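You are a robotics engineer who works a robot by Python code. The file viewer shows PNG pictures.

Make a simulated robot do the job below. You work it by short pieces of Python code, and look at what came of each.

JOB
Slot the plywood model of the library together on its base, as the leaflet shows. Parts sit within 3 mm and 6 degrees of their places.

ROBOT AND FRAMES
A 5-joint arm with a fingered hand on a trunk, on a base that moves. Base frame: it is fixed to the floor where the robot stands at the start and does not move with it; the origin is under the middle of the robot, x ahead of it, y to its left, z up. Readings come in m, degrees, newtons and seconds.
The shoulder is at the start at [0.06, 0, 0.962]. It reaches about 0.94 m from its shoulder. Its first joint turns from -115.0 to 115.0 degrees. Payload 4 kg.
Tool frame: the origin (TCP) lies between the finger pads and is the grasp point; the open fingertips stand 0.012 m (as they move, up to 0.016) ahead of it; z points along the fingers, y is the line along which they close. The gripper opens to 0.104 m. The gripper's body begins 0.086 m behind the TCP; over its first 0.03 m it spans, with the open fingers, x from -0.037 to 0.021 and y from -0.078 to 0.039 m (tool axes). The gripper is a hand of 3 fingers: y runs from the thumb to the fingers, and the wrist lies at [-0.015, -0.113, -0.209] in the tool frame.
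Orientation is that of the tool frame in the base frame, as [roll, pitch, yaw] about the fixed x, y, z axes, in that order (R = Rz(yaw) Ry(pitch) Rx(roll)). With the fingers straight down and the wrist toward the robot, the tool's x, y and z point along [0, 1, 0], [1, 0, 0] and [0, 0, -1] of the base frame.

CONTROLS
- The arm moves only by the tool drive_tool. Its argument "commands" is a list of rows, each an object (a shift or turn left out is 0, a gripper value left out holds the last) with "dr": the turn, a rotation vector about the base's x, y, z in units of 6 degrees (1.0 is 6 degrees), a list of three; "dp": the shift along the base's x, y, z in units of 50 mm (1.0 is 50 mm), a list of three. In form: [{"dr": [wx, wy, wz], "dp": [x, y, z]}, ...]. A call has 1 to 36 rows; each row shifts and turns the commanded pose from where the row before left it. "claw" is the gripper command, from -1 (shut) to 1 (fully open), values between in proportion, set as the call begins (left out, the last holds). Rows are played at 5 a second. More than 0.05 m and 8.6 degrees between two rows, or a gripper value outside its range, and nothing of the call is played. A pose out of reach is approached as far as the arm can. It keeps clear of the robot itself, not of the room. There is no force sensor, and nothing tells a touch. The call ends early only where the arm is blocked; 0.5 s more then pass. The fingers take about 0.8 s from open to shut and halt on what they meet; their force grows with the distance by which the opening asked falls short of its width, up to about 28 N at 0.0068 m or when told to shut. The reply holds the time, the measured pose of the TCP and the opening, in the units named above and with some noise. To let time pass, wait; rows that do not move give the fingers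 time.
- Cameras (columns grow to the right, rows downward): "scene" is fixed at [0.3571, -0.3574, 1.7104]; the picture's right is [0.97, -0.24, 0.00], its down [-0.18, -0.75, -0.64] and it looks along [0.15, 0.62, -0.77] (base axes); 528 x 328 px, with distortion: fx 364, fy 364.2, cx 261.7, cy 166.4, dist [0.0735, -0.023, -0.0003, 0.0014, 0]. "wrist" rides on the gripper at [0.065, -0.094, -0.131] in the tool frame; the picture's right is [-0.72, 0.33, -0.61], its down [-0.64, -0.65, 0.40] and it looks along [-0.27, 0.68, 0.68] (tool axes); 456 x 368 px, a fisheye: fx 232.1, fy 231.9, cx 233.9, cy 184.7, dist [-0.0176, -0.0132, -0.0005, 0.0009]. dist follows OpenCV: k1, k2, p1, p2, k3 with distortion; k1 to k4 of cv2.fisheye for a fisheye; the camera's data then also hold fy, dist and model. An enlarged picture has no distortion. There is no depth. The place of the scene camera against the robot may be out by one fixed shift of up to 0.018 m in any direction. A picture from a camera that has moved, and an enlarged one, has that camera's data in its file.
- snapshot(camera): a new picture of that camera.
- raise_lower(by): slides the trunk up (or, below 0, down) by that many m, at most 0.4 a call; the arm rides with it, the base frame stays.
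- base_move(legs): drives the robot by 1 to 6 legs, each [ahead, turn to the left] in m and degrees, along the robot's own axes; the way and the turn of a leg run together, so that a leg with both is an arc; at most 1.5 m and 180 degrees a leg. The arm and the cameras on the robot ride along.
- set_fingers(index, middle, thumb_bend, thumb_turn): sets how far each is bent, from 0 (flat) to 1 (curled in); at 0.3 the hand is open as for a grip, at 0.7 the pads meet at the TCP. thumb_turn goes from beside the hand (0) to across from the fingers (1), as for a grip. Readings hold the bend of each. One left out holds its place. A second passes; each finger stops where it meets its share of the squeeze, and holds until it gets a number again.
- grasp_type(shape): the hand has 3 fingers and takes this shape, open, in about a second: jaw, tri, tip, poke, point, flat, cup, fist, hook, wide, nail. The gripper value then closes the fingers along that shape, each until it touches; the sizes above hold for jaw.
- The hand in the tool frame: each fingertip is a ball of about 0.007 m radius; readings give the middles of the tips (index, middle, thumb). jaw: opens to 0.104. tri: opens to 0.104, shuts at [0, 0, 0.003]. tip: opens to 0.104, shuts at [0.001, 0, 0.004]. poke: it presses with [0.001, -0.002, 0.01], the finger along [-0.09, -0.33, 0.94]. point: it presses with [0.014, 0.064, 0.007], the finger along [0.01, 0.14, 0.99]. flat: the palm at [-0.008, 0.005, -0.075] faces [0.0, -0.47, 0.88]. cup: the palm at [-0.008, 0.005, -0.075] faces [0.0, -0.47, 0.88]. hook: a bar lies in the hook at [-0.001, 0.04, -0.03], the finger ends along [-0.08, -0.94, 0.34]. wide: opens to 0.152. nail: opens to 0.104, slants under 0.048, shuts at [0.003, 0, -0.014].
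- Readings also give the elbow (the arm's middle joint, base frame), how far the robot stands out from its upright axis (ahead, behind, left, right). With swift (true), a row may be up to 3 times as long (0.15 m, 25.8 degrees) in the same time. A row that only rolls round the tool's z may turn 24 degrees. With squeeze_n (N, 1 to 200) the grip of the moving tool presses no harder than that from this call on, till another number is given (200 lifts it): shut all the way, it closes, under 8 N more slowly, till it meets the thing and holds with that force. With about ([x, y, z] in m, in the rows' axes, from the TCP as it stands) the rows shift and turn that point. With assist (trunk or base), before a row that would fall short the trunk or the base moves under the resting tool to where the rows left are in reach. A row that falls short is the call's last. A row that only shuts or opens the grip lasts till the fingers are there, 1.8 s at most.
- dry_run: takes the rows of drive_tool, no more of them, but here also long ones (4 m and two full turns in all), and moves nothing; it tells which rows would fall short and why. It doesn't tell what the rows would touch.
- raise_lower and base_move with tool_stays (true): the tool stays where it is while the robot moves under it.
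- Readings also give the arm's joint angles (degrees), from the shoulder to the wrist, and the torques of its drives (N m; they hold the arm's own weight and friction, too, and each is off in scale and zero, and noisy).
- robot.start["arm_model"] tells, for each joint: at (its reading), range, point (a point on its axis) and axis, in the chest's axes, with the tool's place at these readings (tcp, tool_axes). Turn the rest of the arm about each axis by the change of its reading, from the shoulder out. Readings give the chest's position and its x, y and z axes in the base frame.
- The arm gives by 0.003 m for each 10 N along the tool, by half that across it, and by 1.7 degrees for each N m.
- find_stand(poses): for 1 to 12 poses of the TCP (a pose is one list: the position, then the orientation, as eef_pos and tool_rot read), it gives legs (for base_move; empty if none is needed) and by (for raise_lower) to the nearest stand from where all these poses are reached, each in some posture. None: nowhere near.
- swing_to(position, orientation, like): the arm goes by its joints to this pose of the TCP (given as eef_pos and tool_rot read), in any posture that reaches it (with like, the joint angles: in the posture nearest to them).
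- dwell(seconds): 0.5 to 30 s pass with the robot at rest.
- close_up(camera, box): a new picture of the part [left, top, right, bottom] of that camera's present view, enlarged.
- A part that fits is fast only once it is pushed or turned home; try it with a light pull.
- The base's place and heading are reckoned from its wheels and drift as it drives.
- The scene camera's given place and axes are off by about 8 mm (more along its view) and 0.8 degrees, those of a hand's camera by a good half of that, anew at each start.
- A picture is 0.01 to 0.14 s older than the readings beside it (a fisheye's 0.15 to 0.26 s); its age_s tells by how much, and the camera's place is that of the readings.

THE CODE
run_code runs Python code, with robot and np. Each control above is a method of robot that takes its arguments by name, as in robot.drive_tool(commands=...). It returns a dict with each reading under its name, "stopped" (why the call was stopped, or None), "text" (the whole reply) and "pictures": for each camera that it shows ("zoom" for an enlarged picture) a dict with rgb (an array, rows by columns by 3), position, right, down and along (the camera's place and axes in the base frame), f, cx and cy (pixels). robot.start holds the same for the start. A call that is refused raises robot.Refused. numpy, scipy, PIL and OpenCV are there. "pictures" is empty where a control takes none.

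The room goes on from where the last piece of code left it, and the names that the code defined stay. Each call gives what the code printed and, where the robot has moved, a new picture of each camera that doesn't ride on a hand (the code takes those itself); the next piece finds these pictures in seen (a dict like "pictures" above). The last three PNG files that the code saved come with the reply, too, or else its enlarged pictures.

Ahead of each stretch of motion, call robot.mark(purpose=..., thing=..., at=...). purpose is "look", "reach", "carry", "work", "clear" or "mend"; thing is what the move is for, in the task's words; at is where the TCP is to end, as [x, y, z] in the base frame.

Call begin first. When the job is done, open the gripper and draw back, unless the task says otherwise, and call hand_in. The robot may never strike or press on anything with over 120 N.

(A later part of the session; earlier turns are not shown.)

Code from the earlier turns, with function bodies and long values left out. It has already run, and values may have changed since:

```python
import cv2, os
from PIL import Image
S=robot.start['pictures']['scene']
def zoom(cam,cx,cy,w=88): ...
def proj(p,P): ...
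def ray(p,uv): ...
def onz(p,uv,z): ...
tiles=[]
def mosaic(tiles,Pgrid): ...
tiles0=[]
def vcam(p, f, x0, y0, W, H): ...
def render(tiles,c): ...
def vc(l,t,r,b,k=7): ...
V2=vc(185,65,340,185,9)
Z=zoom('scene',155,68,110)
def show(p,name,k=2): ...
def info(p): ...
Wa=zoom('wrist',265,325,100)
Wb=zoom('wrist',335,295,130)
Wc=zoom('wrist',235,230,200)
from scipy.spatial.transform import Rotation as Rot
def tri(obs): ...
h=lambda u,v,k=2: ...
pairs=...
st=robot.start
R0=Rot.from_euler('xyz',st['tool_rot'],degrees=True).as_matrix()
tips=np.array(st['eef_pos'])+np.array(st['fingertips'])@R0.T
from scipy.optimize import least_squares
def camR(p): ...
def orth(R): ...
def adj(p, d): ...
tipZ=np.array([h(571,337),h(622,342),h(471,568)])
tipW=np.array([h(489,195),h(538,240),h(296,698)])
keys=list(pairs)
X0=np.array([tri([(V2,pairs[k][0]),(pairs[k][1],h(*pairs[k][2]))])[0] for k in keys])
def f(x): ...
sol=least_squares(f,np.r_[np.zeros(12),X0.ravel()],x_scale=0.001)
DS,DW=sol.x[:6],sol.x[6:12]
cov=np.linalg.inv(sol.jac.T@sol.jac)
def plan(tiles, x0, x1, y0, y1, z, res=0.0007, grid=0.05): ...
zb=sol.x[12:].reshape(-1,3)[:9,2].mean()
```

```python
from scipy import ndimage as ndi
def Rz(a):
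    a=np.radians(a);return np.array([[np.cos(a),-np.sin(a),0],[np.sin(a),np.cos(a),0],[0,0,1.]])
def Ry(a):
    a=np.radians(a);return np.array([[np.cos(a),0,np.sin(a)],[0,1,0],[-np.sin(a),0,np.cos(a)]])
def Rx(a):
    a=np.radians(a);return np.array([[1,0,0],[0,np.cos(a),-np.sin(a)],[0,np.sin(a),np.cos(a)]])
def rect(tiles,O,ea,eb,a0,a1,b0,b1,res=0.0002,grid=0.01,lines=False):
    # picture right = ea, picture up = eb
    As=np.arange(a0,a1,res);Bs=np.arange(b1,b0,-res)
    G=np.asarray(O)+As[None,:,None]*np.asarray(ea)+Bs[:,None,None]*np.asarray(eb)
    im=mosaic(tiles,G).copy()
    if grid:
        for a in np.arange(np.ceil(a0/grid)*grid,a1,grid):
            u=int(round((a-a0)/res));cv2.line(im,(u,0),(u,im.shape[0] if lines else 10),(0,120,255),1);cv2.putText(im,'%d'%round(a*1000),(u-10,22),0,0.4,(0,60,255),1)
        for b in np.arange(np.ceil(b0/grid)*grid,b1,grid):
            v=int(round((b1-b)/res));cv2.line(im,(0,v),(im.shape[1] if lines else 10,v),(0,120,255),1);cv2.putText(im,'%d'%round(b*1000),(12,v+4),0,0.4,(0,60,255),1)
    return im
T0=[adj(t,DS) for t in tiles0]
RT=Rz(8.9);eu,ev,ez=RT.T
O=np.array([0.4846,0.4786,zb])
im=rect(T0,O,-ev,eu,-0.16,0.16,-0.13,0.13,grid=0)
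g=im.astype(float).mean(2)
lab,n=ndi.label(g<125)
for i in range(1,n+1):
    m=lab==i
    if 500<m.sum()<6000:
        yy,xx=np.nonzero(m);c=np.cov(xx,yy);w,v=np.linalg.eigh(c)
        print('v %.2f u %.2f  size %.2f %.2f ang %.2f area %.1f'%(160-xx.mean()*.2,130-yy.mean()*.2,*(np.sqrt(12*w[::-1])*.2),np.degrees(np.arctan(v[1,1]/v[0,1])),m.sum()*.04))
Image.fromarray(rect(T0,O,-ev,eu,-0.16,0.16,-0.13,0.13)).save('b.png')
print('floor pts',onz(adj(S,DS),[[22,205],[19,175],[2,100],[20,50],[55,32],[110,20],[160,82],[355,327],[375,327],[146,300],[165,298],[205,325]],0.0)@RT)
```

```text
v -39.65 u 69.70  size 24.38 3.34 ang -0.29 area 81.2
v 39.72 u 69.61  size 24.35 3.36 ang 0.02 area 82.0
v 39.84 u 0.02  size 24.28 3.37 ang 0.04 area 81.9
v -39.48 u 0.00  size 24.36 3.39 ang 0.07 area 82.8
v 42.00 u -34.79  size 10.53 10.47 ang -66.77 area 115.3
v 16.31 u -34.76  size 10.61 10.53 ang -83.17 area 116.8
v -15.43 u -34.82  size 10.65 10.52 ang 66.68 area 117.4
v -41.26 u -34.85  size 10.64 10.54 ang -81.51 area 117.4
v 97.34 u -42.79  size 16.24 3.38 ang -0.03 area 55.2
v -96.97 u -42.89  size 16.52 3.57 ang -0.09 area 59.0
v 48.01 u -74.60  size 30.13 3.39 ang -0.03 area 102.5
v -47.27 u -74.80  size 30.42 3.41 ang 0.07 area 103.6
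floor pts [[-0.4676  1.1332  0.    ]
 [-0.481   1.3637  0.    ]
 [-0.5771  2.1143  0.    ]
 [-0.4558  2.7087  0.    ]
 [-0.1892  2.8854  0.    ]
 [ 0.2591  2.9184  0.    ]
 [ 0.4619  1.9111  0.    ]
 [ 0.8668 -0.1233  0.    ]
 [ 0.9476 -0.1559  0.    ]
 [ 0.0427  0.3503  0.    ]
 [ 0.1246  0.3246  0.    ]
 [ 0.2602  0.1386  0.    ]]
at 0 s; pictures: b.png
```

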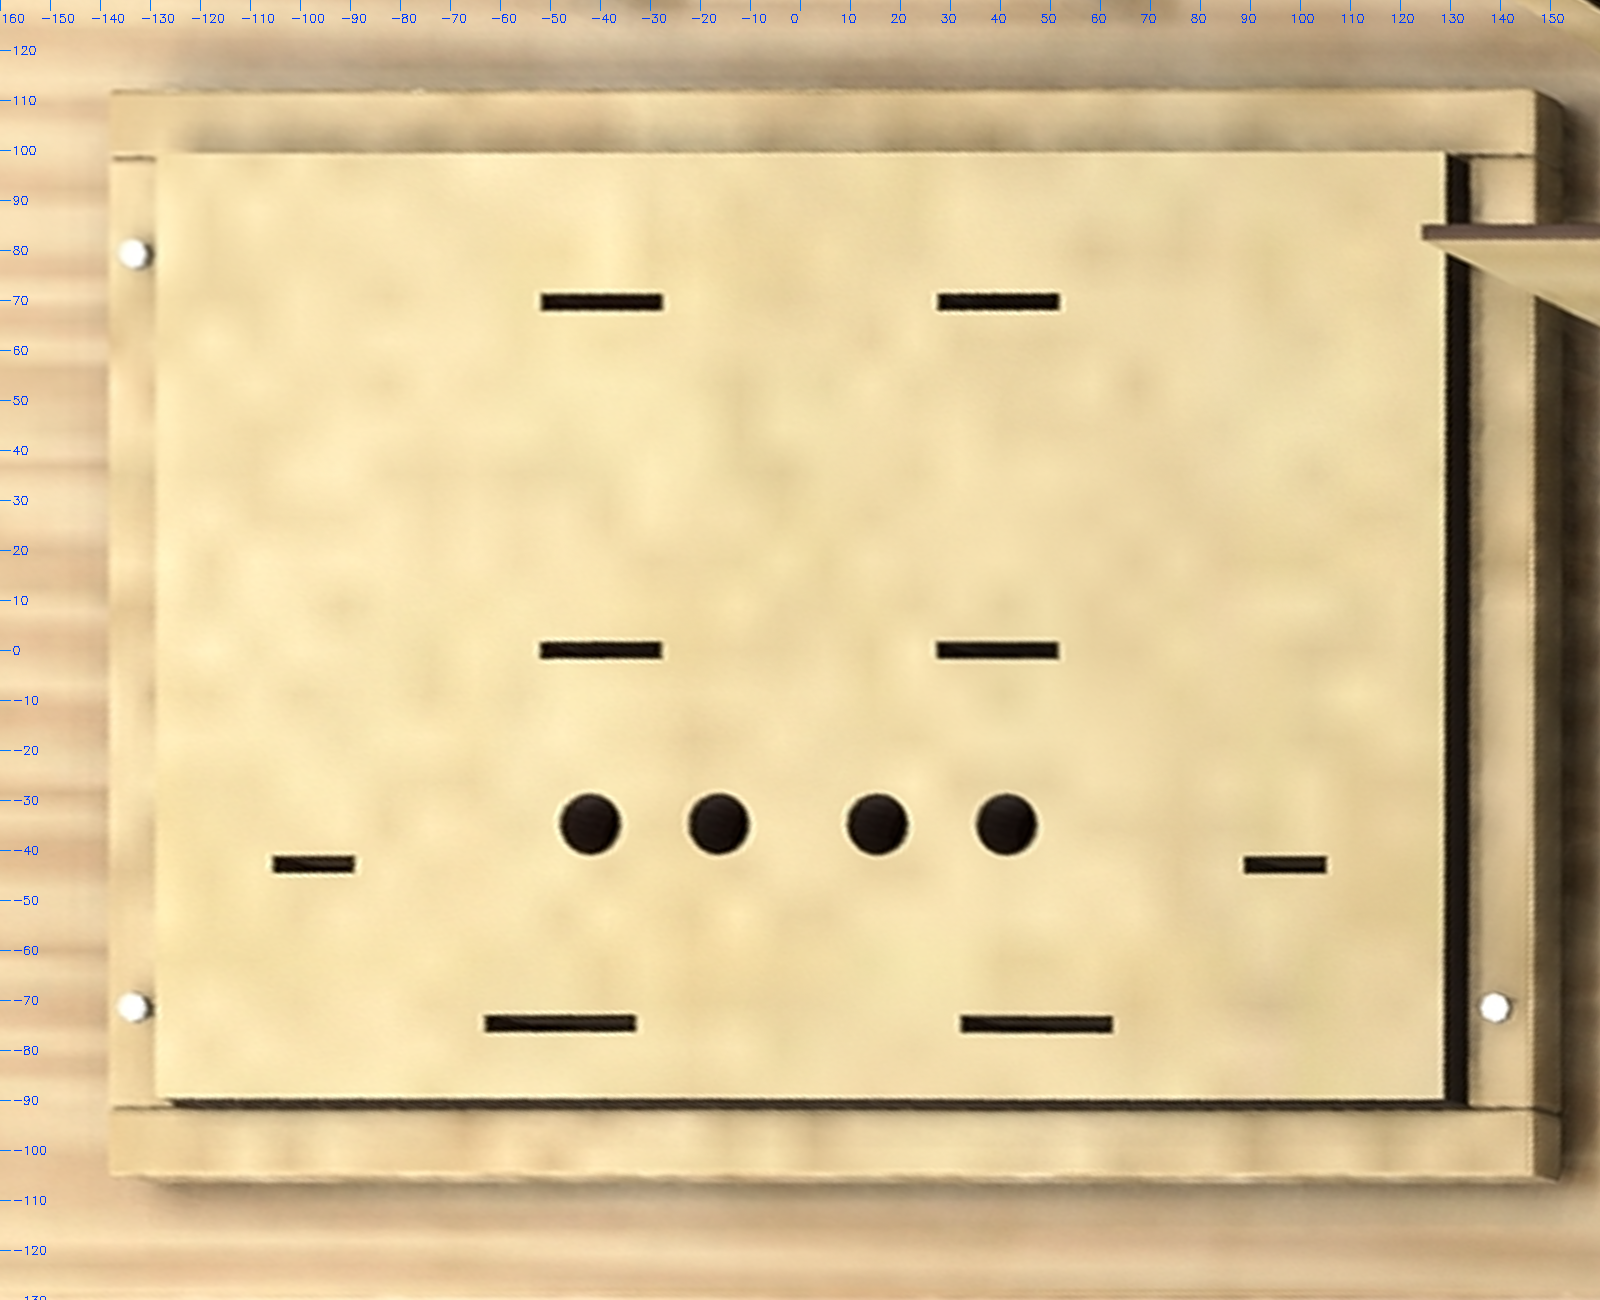

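```python
import pickle
# base model (mm), frame M: u depth, v left, z up, origin on top of base between the front slots
SLOTS=[(70,40,24.5),(70,-40,24.5),(0,40,24.5),(0,-40,24.5),(-43,97.8,16.4),(-43,-97.8,16.4),(-75,48,30.5),(-75,-48,30.5)]
HOLES=[(-35,42),(-35,16),(-35,-16),(-35,-42)]
meas=np.array([[69.61,39.72],[69.70,-39.65],[0.02,39.84],[0,-39.48],[-42.79,97.34],[-42.89,-96.97],[-74.6,48.01],[-74.8,-47.27],[-34.79,42.0],[-34.76,16.31],[-34.82,-15.43],[-34.85,-41.26]])/1000
Pm=O+meas[:,:1]*eu+meas[:,1:]*ev
uvV=proj(adj(V2,DS),Pm)
Mm=np.array([[s[0],s[1],0] for s in SLOTS]+[[a,b,0] for a,b in HOLES])/1000
idx={'h1':8,'h2':9,'h3':10,'h4':11,'fwL':2,'fwR':3,'bwL':0,'bwR':1,'feL':6}
def f(x):
    ds,dw=x[:6],x[6:12];Om=x[12:15];a=x[15];tv=x[16];X=x[17:].reshape(-1,3);r=[]
    M=Mm.copy();M[4,1]=tv;M[5,1]=-tv
    P=Om+M@Rz(np.degrees(a)).T
    v=adj(V2,ds)
    r+=list(((proj(v,P)-uvV)/0.2).ravel())
    for k,i in idx.items():
        r+=list((proj(adj(pairs[k][1],dw),P[i])[0]-h(*pairs[k][2]))/0.6)
    for i,k in enumerate(keys[9:]):
        a_,w,b=pairs[k]
        r+=list((proj(v,X[i])[0]-a_)/1.5)+list((proj(adj(w,dw),X[i])[0]-h(*b))/0.7)
    r+=list(((proj(adj(Z,ds),tips)-tipZ)/1.5).ravel())+list(((proj(adj(Wc,dw),tips)-tipW)/2).ravel())
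    r+=list(ds[:3]/0.011)+list(ds[3:]/np.radians(0.5))+list(dw[:3]/0.003)+list(dw[3:]/np.radians(0.3))
    r+=list((X[:4,2]-X[:4,2].mean())/0.0003)
    return np.array(r)
sol2=least_squares(f,np.r_[DS,DW,O,np.radians(8.9),0.098,sol.x[12+27:]],x_scale=0.001)
DS,DW=sol2.x[:6],sol2.x[6:12];OM=sol2.x[12:15];AM=np.degrees(sol2.x[15]);RM=Rz(AM)
print(DS[:3],np.degrees(DS[3:]),DW[:3],np.degrees(DW[3:]),sol2.cost,OM,AM,sol2.x[16]);print(sol2.fun[:24])
for k,X in zip(keys[9:],sol2.x[17:].reshape(-1,3)):print(k,(X-OM)@RM*1000)
def toM(p):
    q=dict(p);q['position']=(p['position']-OM)@RM
    for k in('right','down','along'):q[k]=p[k]@RM
    return q
def SC(p): return toM(adj(p,DS))
T0=[SC(t) for t in tiles0];TL=[SC(t) for t in tiles]
print('scene cam in M',T0[0]['position'])
Image.fromarray(rect(T0+TL,[0,0,0],[0,-1,0],[1,0,0],0.13,0.68,-0.15,0.2,res=0.00035,grid=0.02)).save('b.png')
Za=zoom('scene',356,75,60);Zb=zoom('scene',462,190,60);Zc=zoom('scene',385,262,88)
Image.fromarray(np.hstack([Za['rgb'],Zb['rgb'],Zc['rgb']])).save('c.png')
print(list(robot.dry_run(commands=[{'dp':[0,0,0.1]}]).items()))
```

```text
[ 0.0072  0.0084 -0.0012] [-0.3674  0.1335  0.307 ] [-0.0003  0.0016  0.0014] [0.1431 0.2166 0.1421] 14.661824729297008 [0.4856 0.4788 0.8715] 8.740855272569789 0.09797101531140062
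[ 0.9586 -0.2243 -0.4796 -0.0783 -0.2569 -0.4748 -0.3924 -0.152   0.112  -1.2692 -0.2265 -0.8853 -0.38    0.0123  0.9779 -0.9914 -0.1848  0.3801 -0.3851
  1.4069  0.1409  1.3102  0.1623  0.9754]
roofFL [220.3004  95.5719   5.6583]
roofBL [319.9307  95.6682   5.6583]
roofFR [220.7016 -95.0954   5.551 ]
roofC [270.3626   0.4851   5.7244]
p1 [209.5357 148.5815  -6.2064]
p4 [289.874  169.6104  -6.0252]
stickL [143.9697  53.4451  -6.4048]
tray [-78.9709 238.6296  -6.8997]
scene cam in M [-0.2501 -0.8164  0.8344]
[('stopped', None), ('text', 'every row is in reach\nfingertips at the last pose, as now bent (base frame): [[0.285, 0.643, 1.022], [0.302, 0.638, 1.02], [0.249, 0.532, 1.022]]'), ('every row is in reach', ''), ('fingertips at the last pose, as now bent (base frame)', [[0.285, 0.643, 1.022], [0.302, 0.638, 1.02], [0.249, 0.532, 1.022]]), ('pictures', {})]
at 0 s; pictures: scene, b.png, c.png
```

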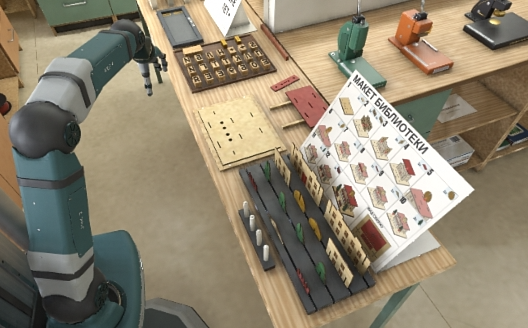

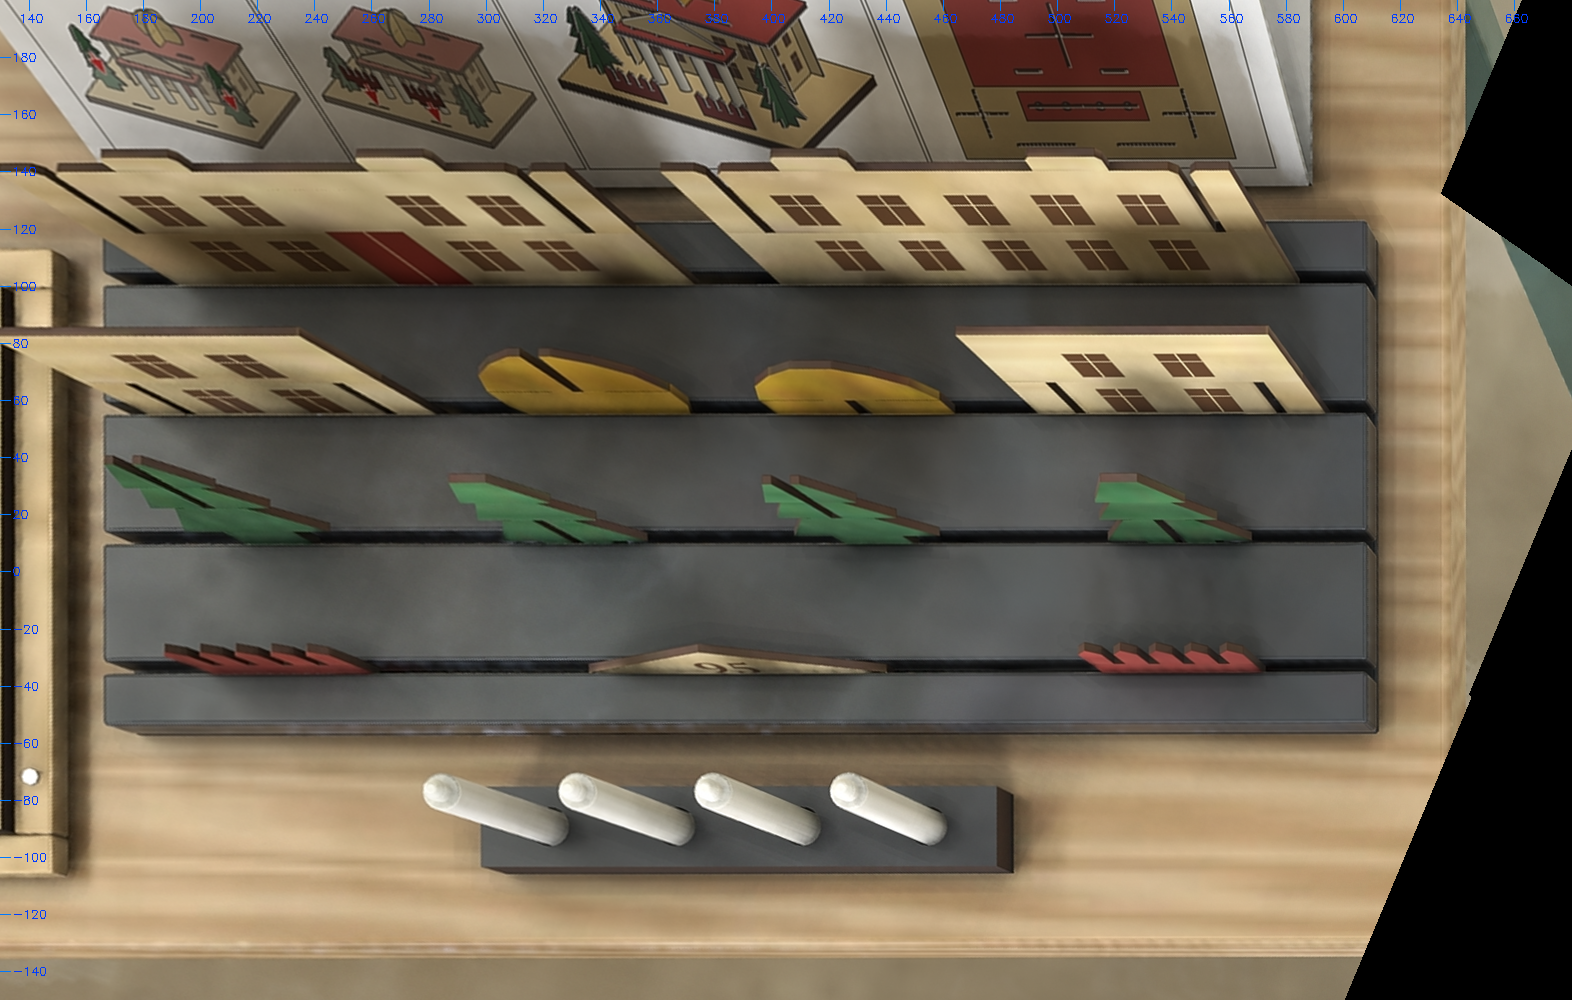

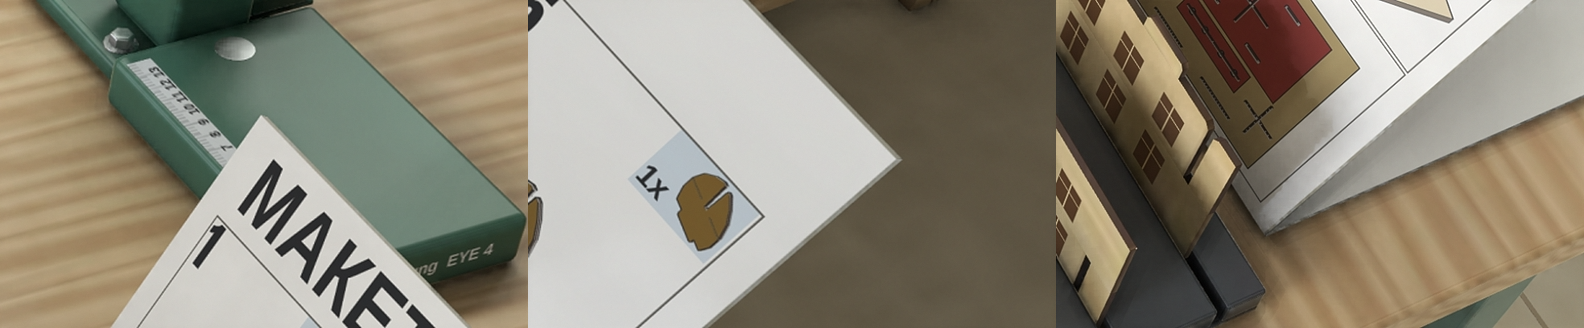

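```python
def onplane(p,uv,n,d):
    r=ray(p,uv);t=(d-p['position']@n)/(r@n);return p['position']+r*t[:,None]
BR=onz(SC(Zc),[1266-1056,235],-0.010)[0];TR=onplane(SC(Zb),[897-528,160],np.array([0,1.,0]),BR[1])[0];TLc=onz(SC(Za),[261,116],TR[2])[0]
print(BR,TR,TLc,'lean',np.degrees(np.arctan2(TR[0]-BR[0],TR[2]-BR[2])))
Image.fromarray(np.vstack([rect(T0,[0.102,0,0],[0,-1,0],[0,0,1],0.16,0.62,-0.015,0.105,res=0.0003),rect(T0,[0.057,0,0],[0,-1,0],[0,0,1],0.16,0.62,-0.015,0.095,res=0.0003),rect(T0,[0.0118,0,0],[0,-1,0],[0,0,1],0.16,0.62,-0.015,0.09,res=0.0003),rect(T0,[-0.034,0,0],[0,-1,0],[0,0,1],0.16,0.62,-0.015,0.05,res=0.0003)])).save('b.png')
am=robot.start['arm_model']
JI=[0,1,3,5,6]
q0=np.array(am['at'])[JI];JP=np.array(am['point'])[JI];JA=np.array(am['axis'])[JI];JA/=np.linalg.norm(JA,axis=1,keepdims=True)
Rt0=orth(np.array(am['tool_axes']).T);tcp0=np.array(am['tcp'])
print(Rt0,R0)
def fk(q,frames=False):
    R=np.eye(3);t=np.zeros(3);out=[]
    for i in range(5):
        out.append((R@JP[i]+t,R@JA[i]))
        Ri=Rot.from_rotvec(JA[i]*np.radians(q[i]-q0[i])).as_matrix()
        t=t+R@(JP[i]-Ri@JP[i]);R=R@Ri
    return (R@tcp0+t,R@Rt0,out) if frames else (R@tcp0+t,R@Rt0)
print('roll axis in tool',Rt0.T@JA[4],'wrist',Rt0.T@(JP[3]-tcp0),Rt0.T@(JP[4]-tcp0),'pitch axis',Rt0.T@JA[3])
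print(fk([0,0,0,0,0],True))
```

```text
[ 0.1404 -0.5863 -0.01  ] [ 0.2872 -0.5863  0.2543] [ 0.2862 -0.1675  0.2543] lean 29.05288938249652
[[-0.9324  0.3614 -0.0013]
 [ 0.3614  0.9324  0.0009]
 [ 0.0016  0.0003 -1.    ]] [[-0.9317  0.3633 -0.0016]
 [ 0.3633  0.9317  0.0006]
 [ 0.0017  0.     -1.    ]]
roll axis in tool [0.     0.6018 0.7986] wrist [-0.0151 -0.1135 -0.2093] [-0.0151 -0.0713 -0.1533] pitch axis [ 1.     -0.0019  0.0015]
(array([0.0952, 0.0147, 0.9295]), array([[-0.0001, -0.7986,  0.6018],
       [ 1.    , -0.0002, -0.0001],
       [ 0.0002,  0.6018,  0.7986]]), [(array([ 0.06  , -0.0002, -0.0999]), array([ 0.    ,  0.0002, -1.    ])), (array([ 0.06  , -0.0002,  0.0001]), array([-0.0001,  1.    ,  0.0002])), (array([ 0.0974, -0.0003,  0.3394]), array([-0.0001,  1.    ,  0.0002])), (array([ 0.0599, -0.0004,  0.694 ]), array([-0.0001,  1.    ,  0.0002])), (array([ 0.0599, -0.0004,  0.7641]), array([ 0.    , -0.0002,  1.    ]))])
at 0 s; pictures: b.png
```

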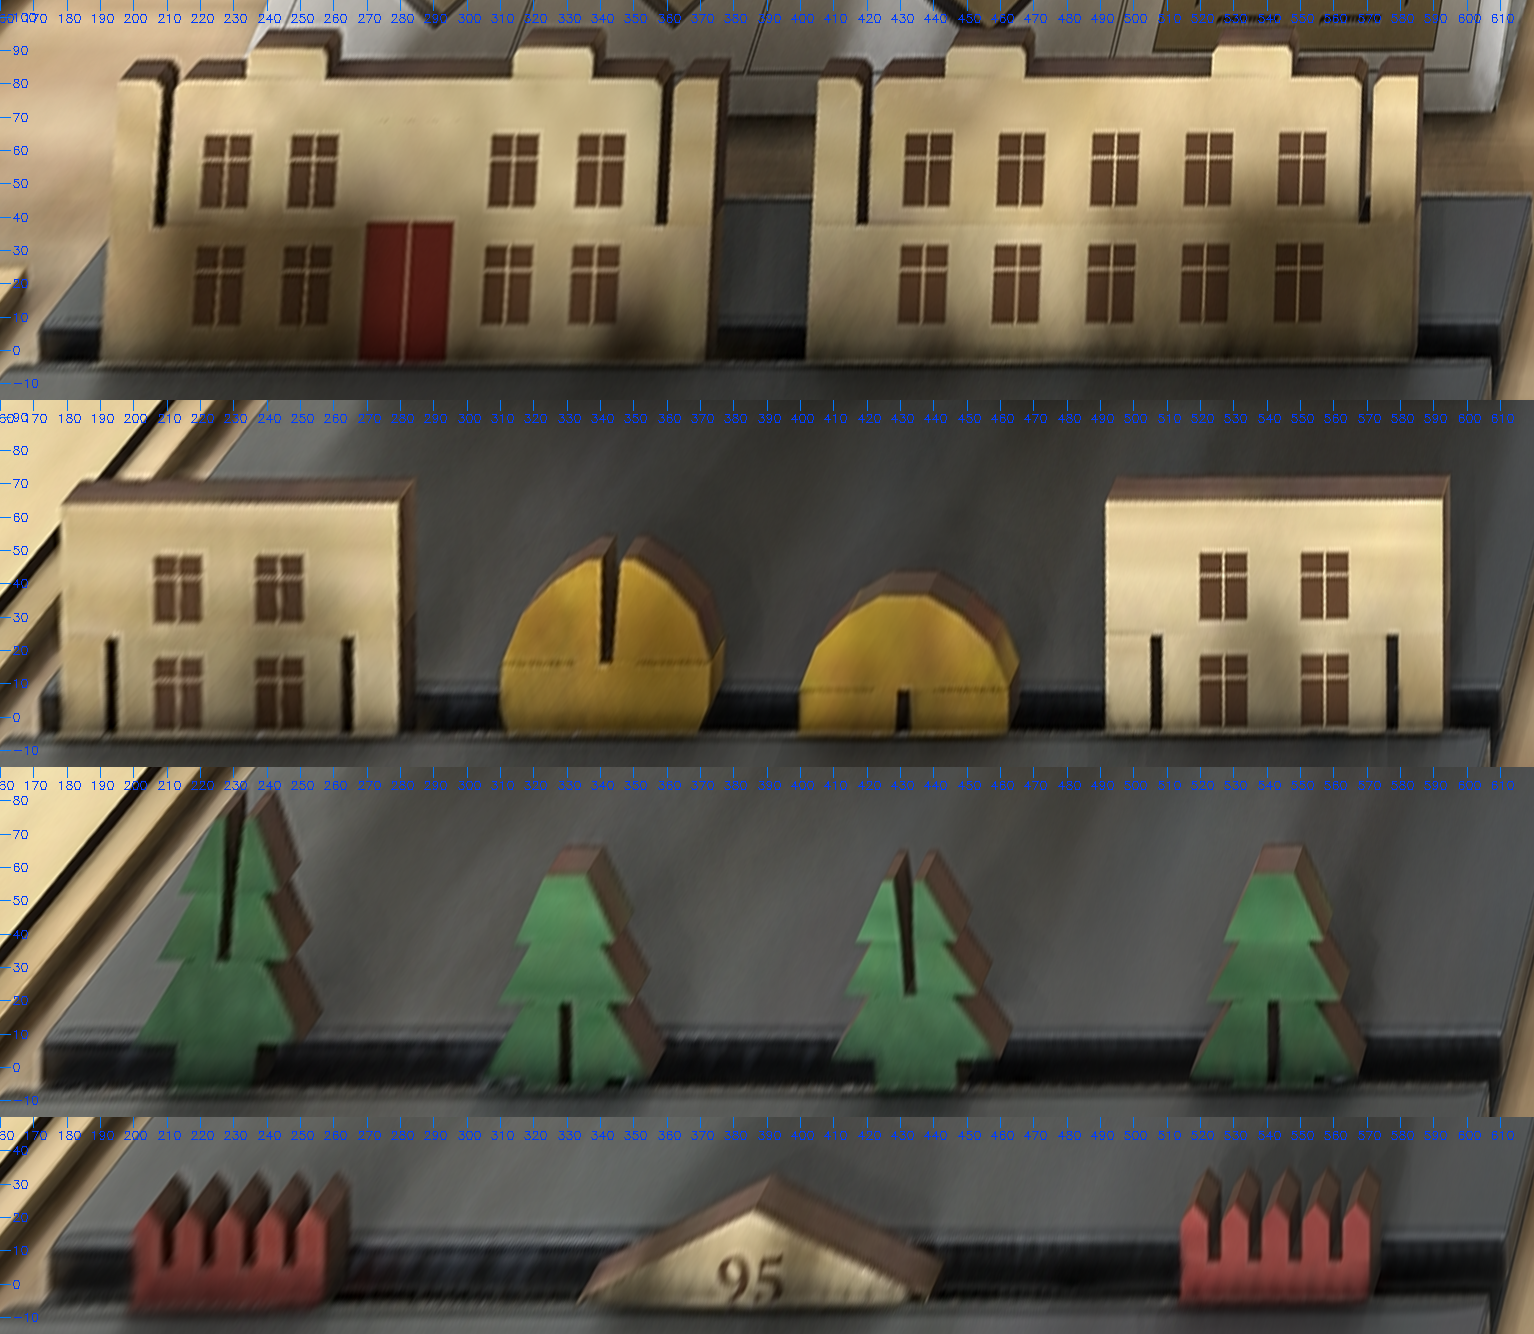

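```python
s37,c37=np.sin(np.radians(37)),np.cos(np.radians(37))
RF=np.array([[0,-c37,s37],[1,0,0],[0,s37,c37]]);WT=np.array([-0.015,-0.1135,-0.2093])
class St: pass
ST=St();ST.r=dict(robot.start);ST.log=[]
def rpose(r=None):
    r=r or ST.r
    return np.array(r['eef_pos']),Rot.from_euler('xyz',r['tool_rot'],degrees=True).as_matrix()
def chest(r=None):
    r=r or ST.r
    ax=np.array(r['chest axes']);return np.array(r['chest position']),np.degrees(np.arctan2(ax[0][1],ax[0][0]))
def shoulder(r=None):
    c,hd=chest(r);return c+Rz(hd)@[0.06,0,0]
def ori(p,th,ga,sh=None):
    sh=ST.sh if sh is None else sh
    Ra=Ry(th)@Rz(ga)@RF;d=-Ra@WT;e=np.asarray(p)[:2]-sh[:2]
    psi=np.degrees(np.arctan2(e[1],e[0])-np.arcsin(d[1]/np.hypot(*e)))
    return Rz(psi)@Ra,psi
def fitori(p,Rd,w=(1,1,1),x0=(143,0),sh=None,W=None):
    W=np.diag(w) if W is None else W
    s=least_squares(lambda x:W@Rot.from_matrix(ori(p,*x,sh=sh)[0]@Rd.T).as_rotvec()*57.3,x0)
    R,psi=ori(p,*s.x,sh=sh)
    return s.x[0],s.x[1],np.degrees(Rot.from_matrix(R@Rd.T).as_rotvec())
def anchor():
    ST.sh=shoulder();ST.p,ST.R=rpose();j=ST.r['joint angles']
    ST.th,ST.ga,e=fitori(ST.p,ST.R,x0=(j[1]+j[3]+j[5],j[6]));return e
def upd(r):
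    if 'eef_pos' in r:
        ST.r={k:v for k,v in r.items() if k!='pictures'};ST.log.append(ST.r)
    if r.get('stopped'):print('STOPPED:',r['stopped'],'|',r['text'][:400])
    return r
def rep():
    p,R=rpose();print('t %.1f'%ST.r['time'],'p',p,'dp(mm)',((p-ST.p)*1000).round(2),'dR',np.degrees(Rot.from_matrix(R@ST.R.T).as_rotvec()).round(2),'open',ST.r['opening'],'J',[ST.r['joint angles'][i] for i in JI],'tq',[ST.r['joint torques'][i] for i in JI],'chest',ST.r['chest position'])
def path(way,v=0.04,w=6.5,nmin=2,blend=0.0,polar=False):
    # way: list of (p,th,ga); returns samples along a rounded path, eased at both ends
    K=np.array([np.r_[ST.p,ST.th,ST.ga]]+[np.r_[p,th,ga] for p,th,ga in way],float)
    D=[]
    for a,b in zip(K[:-1],K[1:]):
        t=np.linspace(0,1,201)[:-1,None];seg=a+(b-a)*t
        if polar:
            ea,eb=a[:2]-ST.sh[:2],b[:2]-ST.sh[:2];aa=np.arctan2(ea[1],ea[0]);da=(np.arctan2(eb[1],eb[0])-aa+np.pi)%(2*np.pi)-np.pi
            rr=np.hypot(*ea)+(np.hypot(*eb)-np.hypot(*ea))*t[:,0];an=aa+da*t[:,0]
            seg[:,0]=ST.sh[0]+rr*np.cos(an);seg[:,1]=ST.sh[1]+rr*np.sin(an)
        D.append(seg)
    D=np.vstack(D+[K[-1:]])
    Rs=Rot.from_matrix(np.array([ori(d[:3],d[3],d[4])[0] for d in D]))
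    ds=np.maximum(np.linalg.norm(np.diff(D[:,:3],axis=0),axis=1)/v,np.degrees((Rs[1:]*Rs[:-1].inv()).magnitude())/w)+1e-9
    s=np.r_[0,np.cumsum(ds)];L=s[-1]
    ss=np.linspace(0,L,600);E=np.array([np.interp(ss,s,D[:,i]) for i in range(5)]).T
    if blend>0 and len(way)>1:
        k=max(1,min(200,int(blend/v/L*600)))
        P=np.vstack([2*E[0]-E[k:0:-1],E,2*E[-1]-E[-2:-k-2:-1]])
        E=np.array([np.convolve(P[:,i],np.ones(2*k+1)/(2*k+1),'valid') for i in range(5)]).T
    n=max(nmin,int(np.ceil(L+1.5)) if L>1 else nmin)
    sp=np.minimum(1,np.minimum(np.arange(n)+0.7,np.arange(n)[::-1]+0.7)/1.9);tt=np.cumsum(sp)/sp.sum()*L
    return np.array([np.interp(tt,ss,E[:,i]) for i in range(5)]).T
def rows_of(E):
    p,R=ST.p,ST.R;rows=[]
    for e in E:
        R2=ori(e[:3],e[3],e[4])[0]
        rows.append({'dp':[float(x) for x in (e[:3]-p)/0.05],'dr':[float(x) for x in np.degrees(Rot.from_matrix(R2@R.T).as_rotvec())/6]});p,R=e[:3].copy(),R2
    return rows,p,R
def claw_of(op): return float(np.clip(2*op/0.104-1,-1,1))
def go(way,claw=None,dry=False,hold=0,quiet=False,sq=None,**kw):
    E=path(way,**kw);rows,p,R=rows_of(E);rows+=[{'dp':[0,0,0]}]*hold
    d=robot.dry_run(commands=rows)
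    if dry or 'every row is in reach' not in d['text']:
        print(len(rows),'rows;',d['text'])
        if not dry: raise RuntimeError('not in reach')
        return
    a={} if claw is None else {'claw':claw}
    if sq: a['squeeze_n']=sq
    r=upd(robot.drive_tool(commands=rows,**a))
    ST.p,ST.R,ST.th,ST.ga=p,R,E[-1,3],E[-1,4]
    if not quiet: rep()
    if r.get('stopped'): anchor()
    return r
# odometry frame -> M: x_M = Rz(-a)(x-o)
G=St();G.o=OM.copy();G.a=AM
def m2o(P): return G.o+np.asarray(P)@Rz(G.a).T
def o2m(P): return (np.asarray(P)-G.o)@Rz(G.a)
def legpose(x,y,hd,legs):
    for L,t in legs:
        a=np.radians(hd);tr=np.radians(t);ch=L*np.sinc(tr/2/np.pi)
        x+=ch*np.cos(a+tr/2);y+=ch*np.sin(a+tr/2);hd+=t
    return x,y,hd
def bmove(legs):
    c0,h0=chest()
    r=upd(robot.base_move(legs=[[float(a),float(b)] for a,b in legs]))
    c1,h1=chest();ex=legpose(c0[0],c0[1],h0,legs)
    Rr=Rz(h1-h0);ST.p=c1+Rr@(ST.p-c0);ST.R=Rr@ST.R;ST.sh=shoulder()
    print('base: planned',np.round(ex,4),'got',c1,round(h1,2),ST.r['robot x, y, heading'],'in M',o2m(c1),round(h1-G.a,2));rep()
    return r
print(anchor(),ST.th,ST.ga,ST.sh)
tgt=m2o([0.103,-0.494,0.148])
c,hd=chest()
turn=AM-90-hd
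def ff(L):
    x,y,h_=legpose(c[0],c[1],hd,[(L[0],turn)]);sh=np.array([x,y,0])+Rz(h_)@[0.06,0,0]
    return [ori(tgt,143,0,sh)[1]-AM]
L=least_squares(ff,[0.07]).x[0];x,y,h_=legpose(c[0],c[1],hd,[(L,turn)])
pl=c+Rz(hd-h_)@(tgt-np.array([x,y,c[2]]))
print(L,turn,pl)
robot.mark(purpose='reach',thing='back wall',at=[float(a) for a in tgt])
r=go([(pl,143,0)],claw=claw_of(0.03),polar=True)
print(r['text'])
```

```text
[0.0161 0.0418 0.0315] 142.99991975112724 0.24059334063410837 [ 0.0592 -0.0001  0.9615]
0.07119028982174525 -81.25914472743021 [0.0442 0.6138 1.0195]
t 2.1 p [0.0458 0.6117 1.0201] dp(mm) [ 1.6  -2.13  0.62] dR [-0.1 -0.1 -0. ] open 0.0291 J [-89.9, 18.8, 84.0, 40.3, -0.1] tq [-0.52, -16.68, -8.53, -0.67, -0.08] chest [-0.0008, -0.0001, 0.9615]
time: 2.1
eef_pos: [0.0458, 0.6117, 1.0201]
tool_rot: [-179.9, 0.1, -180.0]
opening: 0.0291
shape: jaw
bend: [0.59, 0.59, 0.59, 1.0]
fingertips: [[0.0065, 0.0222, 0.0037], [-0.0104, 0.023, 0.0031], [0.0007, -0.0231, 0.0024]]
joint angles: [-89.9, 18.8, 0.0, 84.0, 0.0, 40.3, -0.1]
joint torques: [-0.52, -16.68, -1.6, -8.53, 0.03, -0.67, -0.08]
elbow: [0.0611, 0.1464, 1.2711]
joints allow a turn about the tool's z of: [0.0, 0.0]
trunk travel left (down, up): [-0.475, 0.515]
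robot x, y, heading: [-0.0012, -0.0046, -0.0]
stands out: [0.286, 0.286, 0.672, 0.326]
chest position: [-0.0008, -0.0001, 0.9615]
chest axes: [[1.0, 0.0, 0.0], [0.0, 1.0, -0.0002], [0.0, 0.0002, 1.0]]
at 2 s; pictures: scene
```

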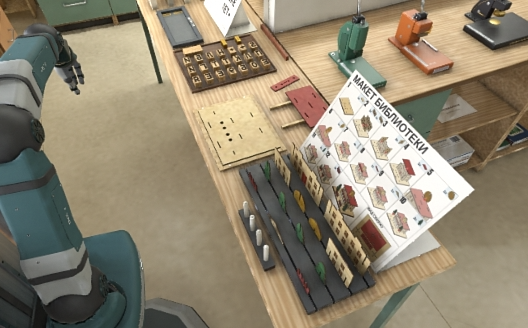

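```python
CAL=[]
Z1=zoom('scene',72,72,88);W1=zoom('wrist',240,215,130);CAL.append((dict(ST.r),Z1,W1))
Wf=robot.snapshot(camera='wrist')['pictures']['wrist']
r=bmove([(L,turn)])
Wf2=robot.snapshot(camera='wrist')['pictures']['wrist']
Image.fromarray(np.hstack([cv2.resize(Wf['rgb'],None,fx=1.7,fy=1.7),cv2.resize(Wf2['rgb'],None,fx=1.7,fy=1.7)])).save('a.png')
Image.fromarray(np.hstack([cv2.resize(Z1['rgb'],(1056,656))[:,200:850],cv2.resize(W1['rgb'],(656,656))])).save('b.png')
print(r['text'])
```

```text
base: planned [  0.0488  -0.0427 -81.2591] got [ 0.0503 -0.0433  0.9621] -80.72 [0.0528, -0.0375, -80.8] in M [-0.5096 -0.4499  0.0906] -89.46
t 5.8 p [0.6634 0.0115 1.0191] dp(mm) [-0.06  0.24 -0.98] dR [-0.11  0.08 -0.08] open 0.0292 J [-90.0, 18.8, 83.9, 40.3, -0.1] tq [-0.83, -17.79, -8.56, -0.61, -0.11] chest [0.0503, -0.0433, 0.9621]
time: 5.8
eef_pos: [0.6634, 0.0115, 1.0191]
tool_rot: [-179.9, 0.1, 99.2]
opening: 0.0292
shape: jaw
bend: [0.59, 0.59, 0.59, 1.0]
fingertips: [[0.0065, 0.0222, 0.0037], [-0.0104, 0.023, 0.0031], [0.0007, -0.0231, 0.0024]]
joint angles: [-90.0, 18.8, 0.0, 83.9, 0.0, 40.3, -0.1]
joint torques: [-0.83, -17.79, -1.53, -8.56, 0.05, -0.61, -0.11]
elbow: [0.2029, -0.0762, 1.2701]
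trunk travel left (down, up): [-0.475, 0.515]
robot x, y, heading: [0.0528, -0.0375, -80.8]
stands out: [0.286, 0.286, 0.672, 0.326]
chest position: [0.0503, -0.0433, 0.9621]
chest axes: [[0.1612, -0.9869, -0.0006], [0.9869, 0.1612, -0.0002], [0.0003, -0.0006, 1.0]]
at 6 s; pictures: scene, a.png, b.png
```

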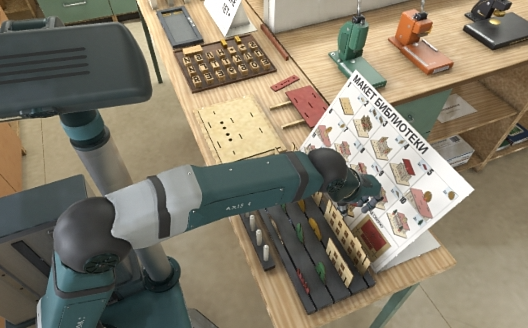

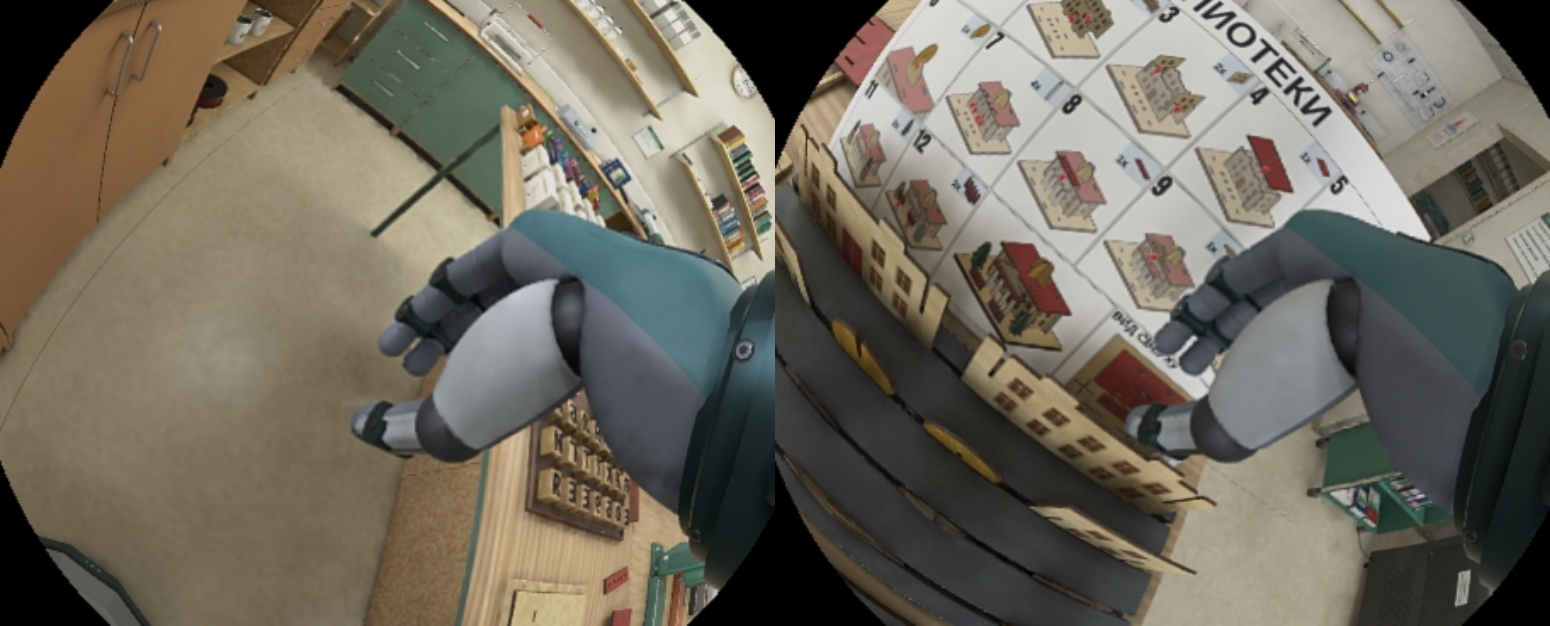

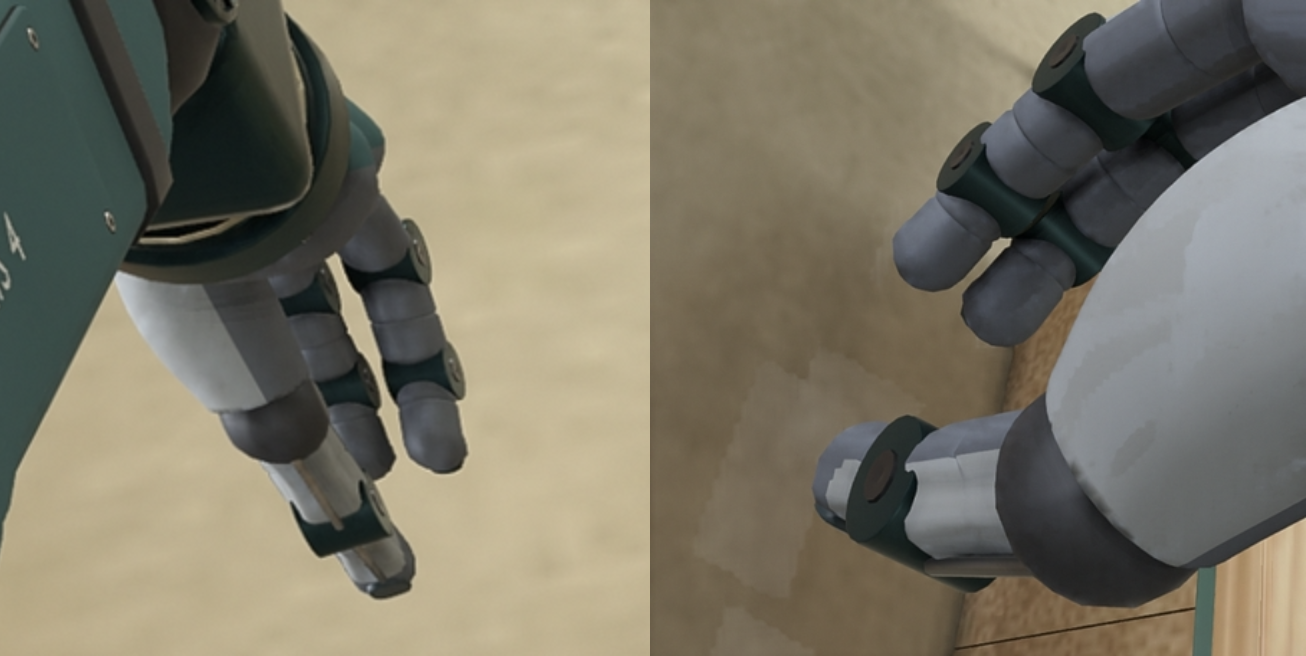

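```python
def WC(p,g=None):
    g=g or G
    q=adj(p,DW);q['position']=(q['position']-g.o)@Rz(g.a)
    for k in('right','down','along'):q[k]=q[k]@Rz(g.a)
    return q
print(onz(WC(Wf),np.array([[410,455],[385,545],[365,622],[372,236],[5,350],[165,165],[300,65]])/1.7,-OM[2]))
print(onplane(WC(Wf),np.array([[410,455],[385,545],[365,622],[482,455],[460,620]])/1.7,np.array([1.,0,0]),-0.11))
def wz(P,w=76):
    # enlarged wrist picture around M point P
    uv=proj(WC(ST.wf),P)[0];return zoom('wrist',float(np.clip(uv[0],w/2,456-w/2)),float(np.clip(uv[1],w/2,368-w/2)),w)
ST.wf=Wf2
wt=[]
for cx in range(60,290,55):
    for cy in range(150,350,45):
        wt.append(zoom('wrist',cx,cy,76))
print(wt[0]['rgb'].shape,[t['f'] for t in wt])
WT1=[WC(t) for t in wt];OBS1=(dict(ST.r),wt,Wf2)
Image.fromarray(np.vstack([rect(WT1,[0.102,0,0],[0,-1,0],[0,0,1],0.33,0.62,-0.015,0.105,res=0.0002),rect(WT1,[0,0,0],[0,-1,0],[1,0,0],0.33,0.62,-0.02,0.13,res=0.0002)])).save('a.png')
Z2=zoom('scene',352,200,88);show(Z2,'b.png')
Image.fromarray(cv2.resize(Wf['rgb'][200:,150:350],None,fx=4,fy=4,interpolation=cv2.INTER_CUBIC)).save('c.png')
```

```text
[[ 0.3574  0.6358 -0.8715]
 [ 0.3393  0.2715 -0.8715]
 [ 0.3375 -0.0272 -0.8715]
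 [-0.1039  1.5128 -0.8715]
 [-1.0218  0.2273 -0.8715]
 [-1.0135  1.1357 -0.8715]
 [-1.0386  2.4935 -0.8715]]
[[-0.11    0.3497 -0.2402]
 [-0.11    0.1872 -0.2515]
 [-0.11    0.0497 -0.2526]
 [-0.11    0.3207 -0.0756]
 [-0.11    0.0882 -0.0654]]
(456, 456, 3) [593.4, 633.8, 549.7, 255.0, 301.9, 943.9, 986.3, 897.8, 767.2, 593.4, 1213.2, 1247.6, 1177.1, 1064.6, 837.0, 1338.4, 1361.4, 1307.4, 1213.2, 1003.8, 1275.8, 1303.2, 1243.7, 1141.4, 899.9]
at 6 s; pictures: a.png, b.png, c.png
```

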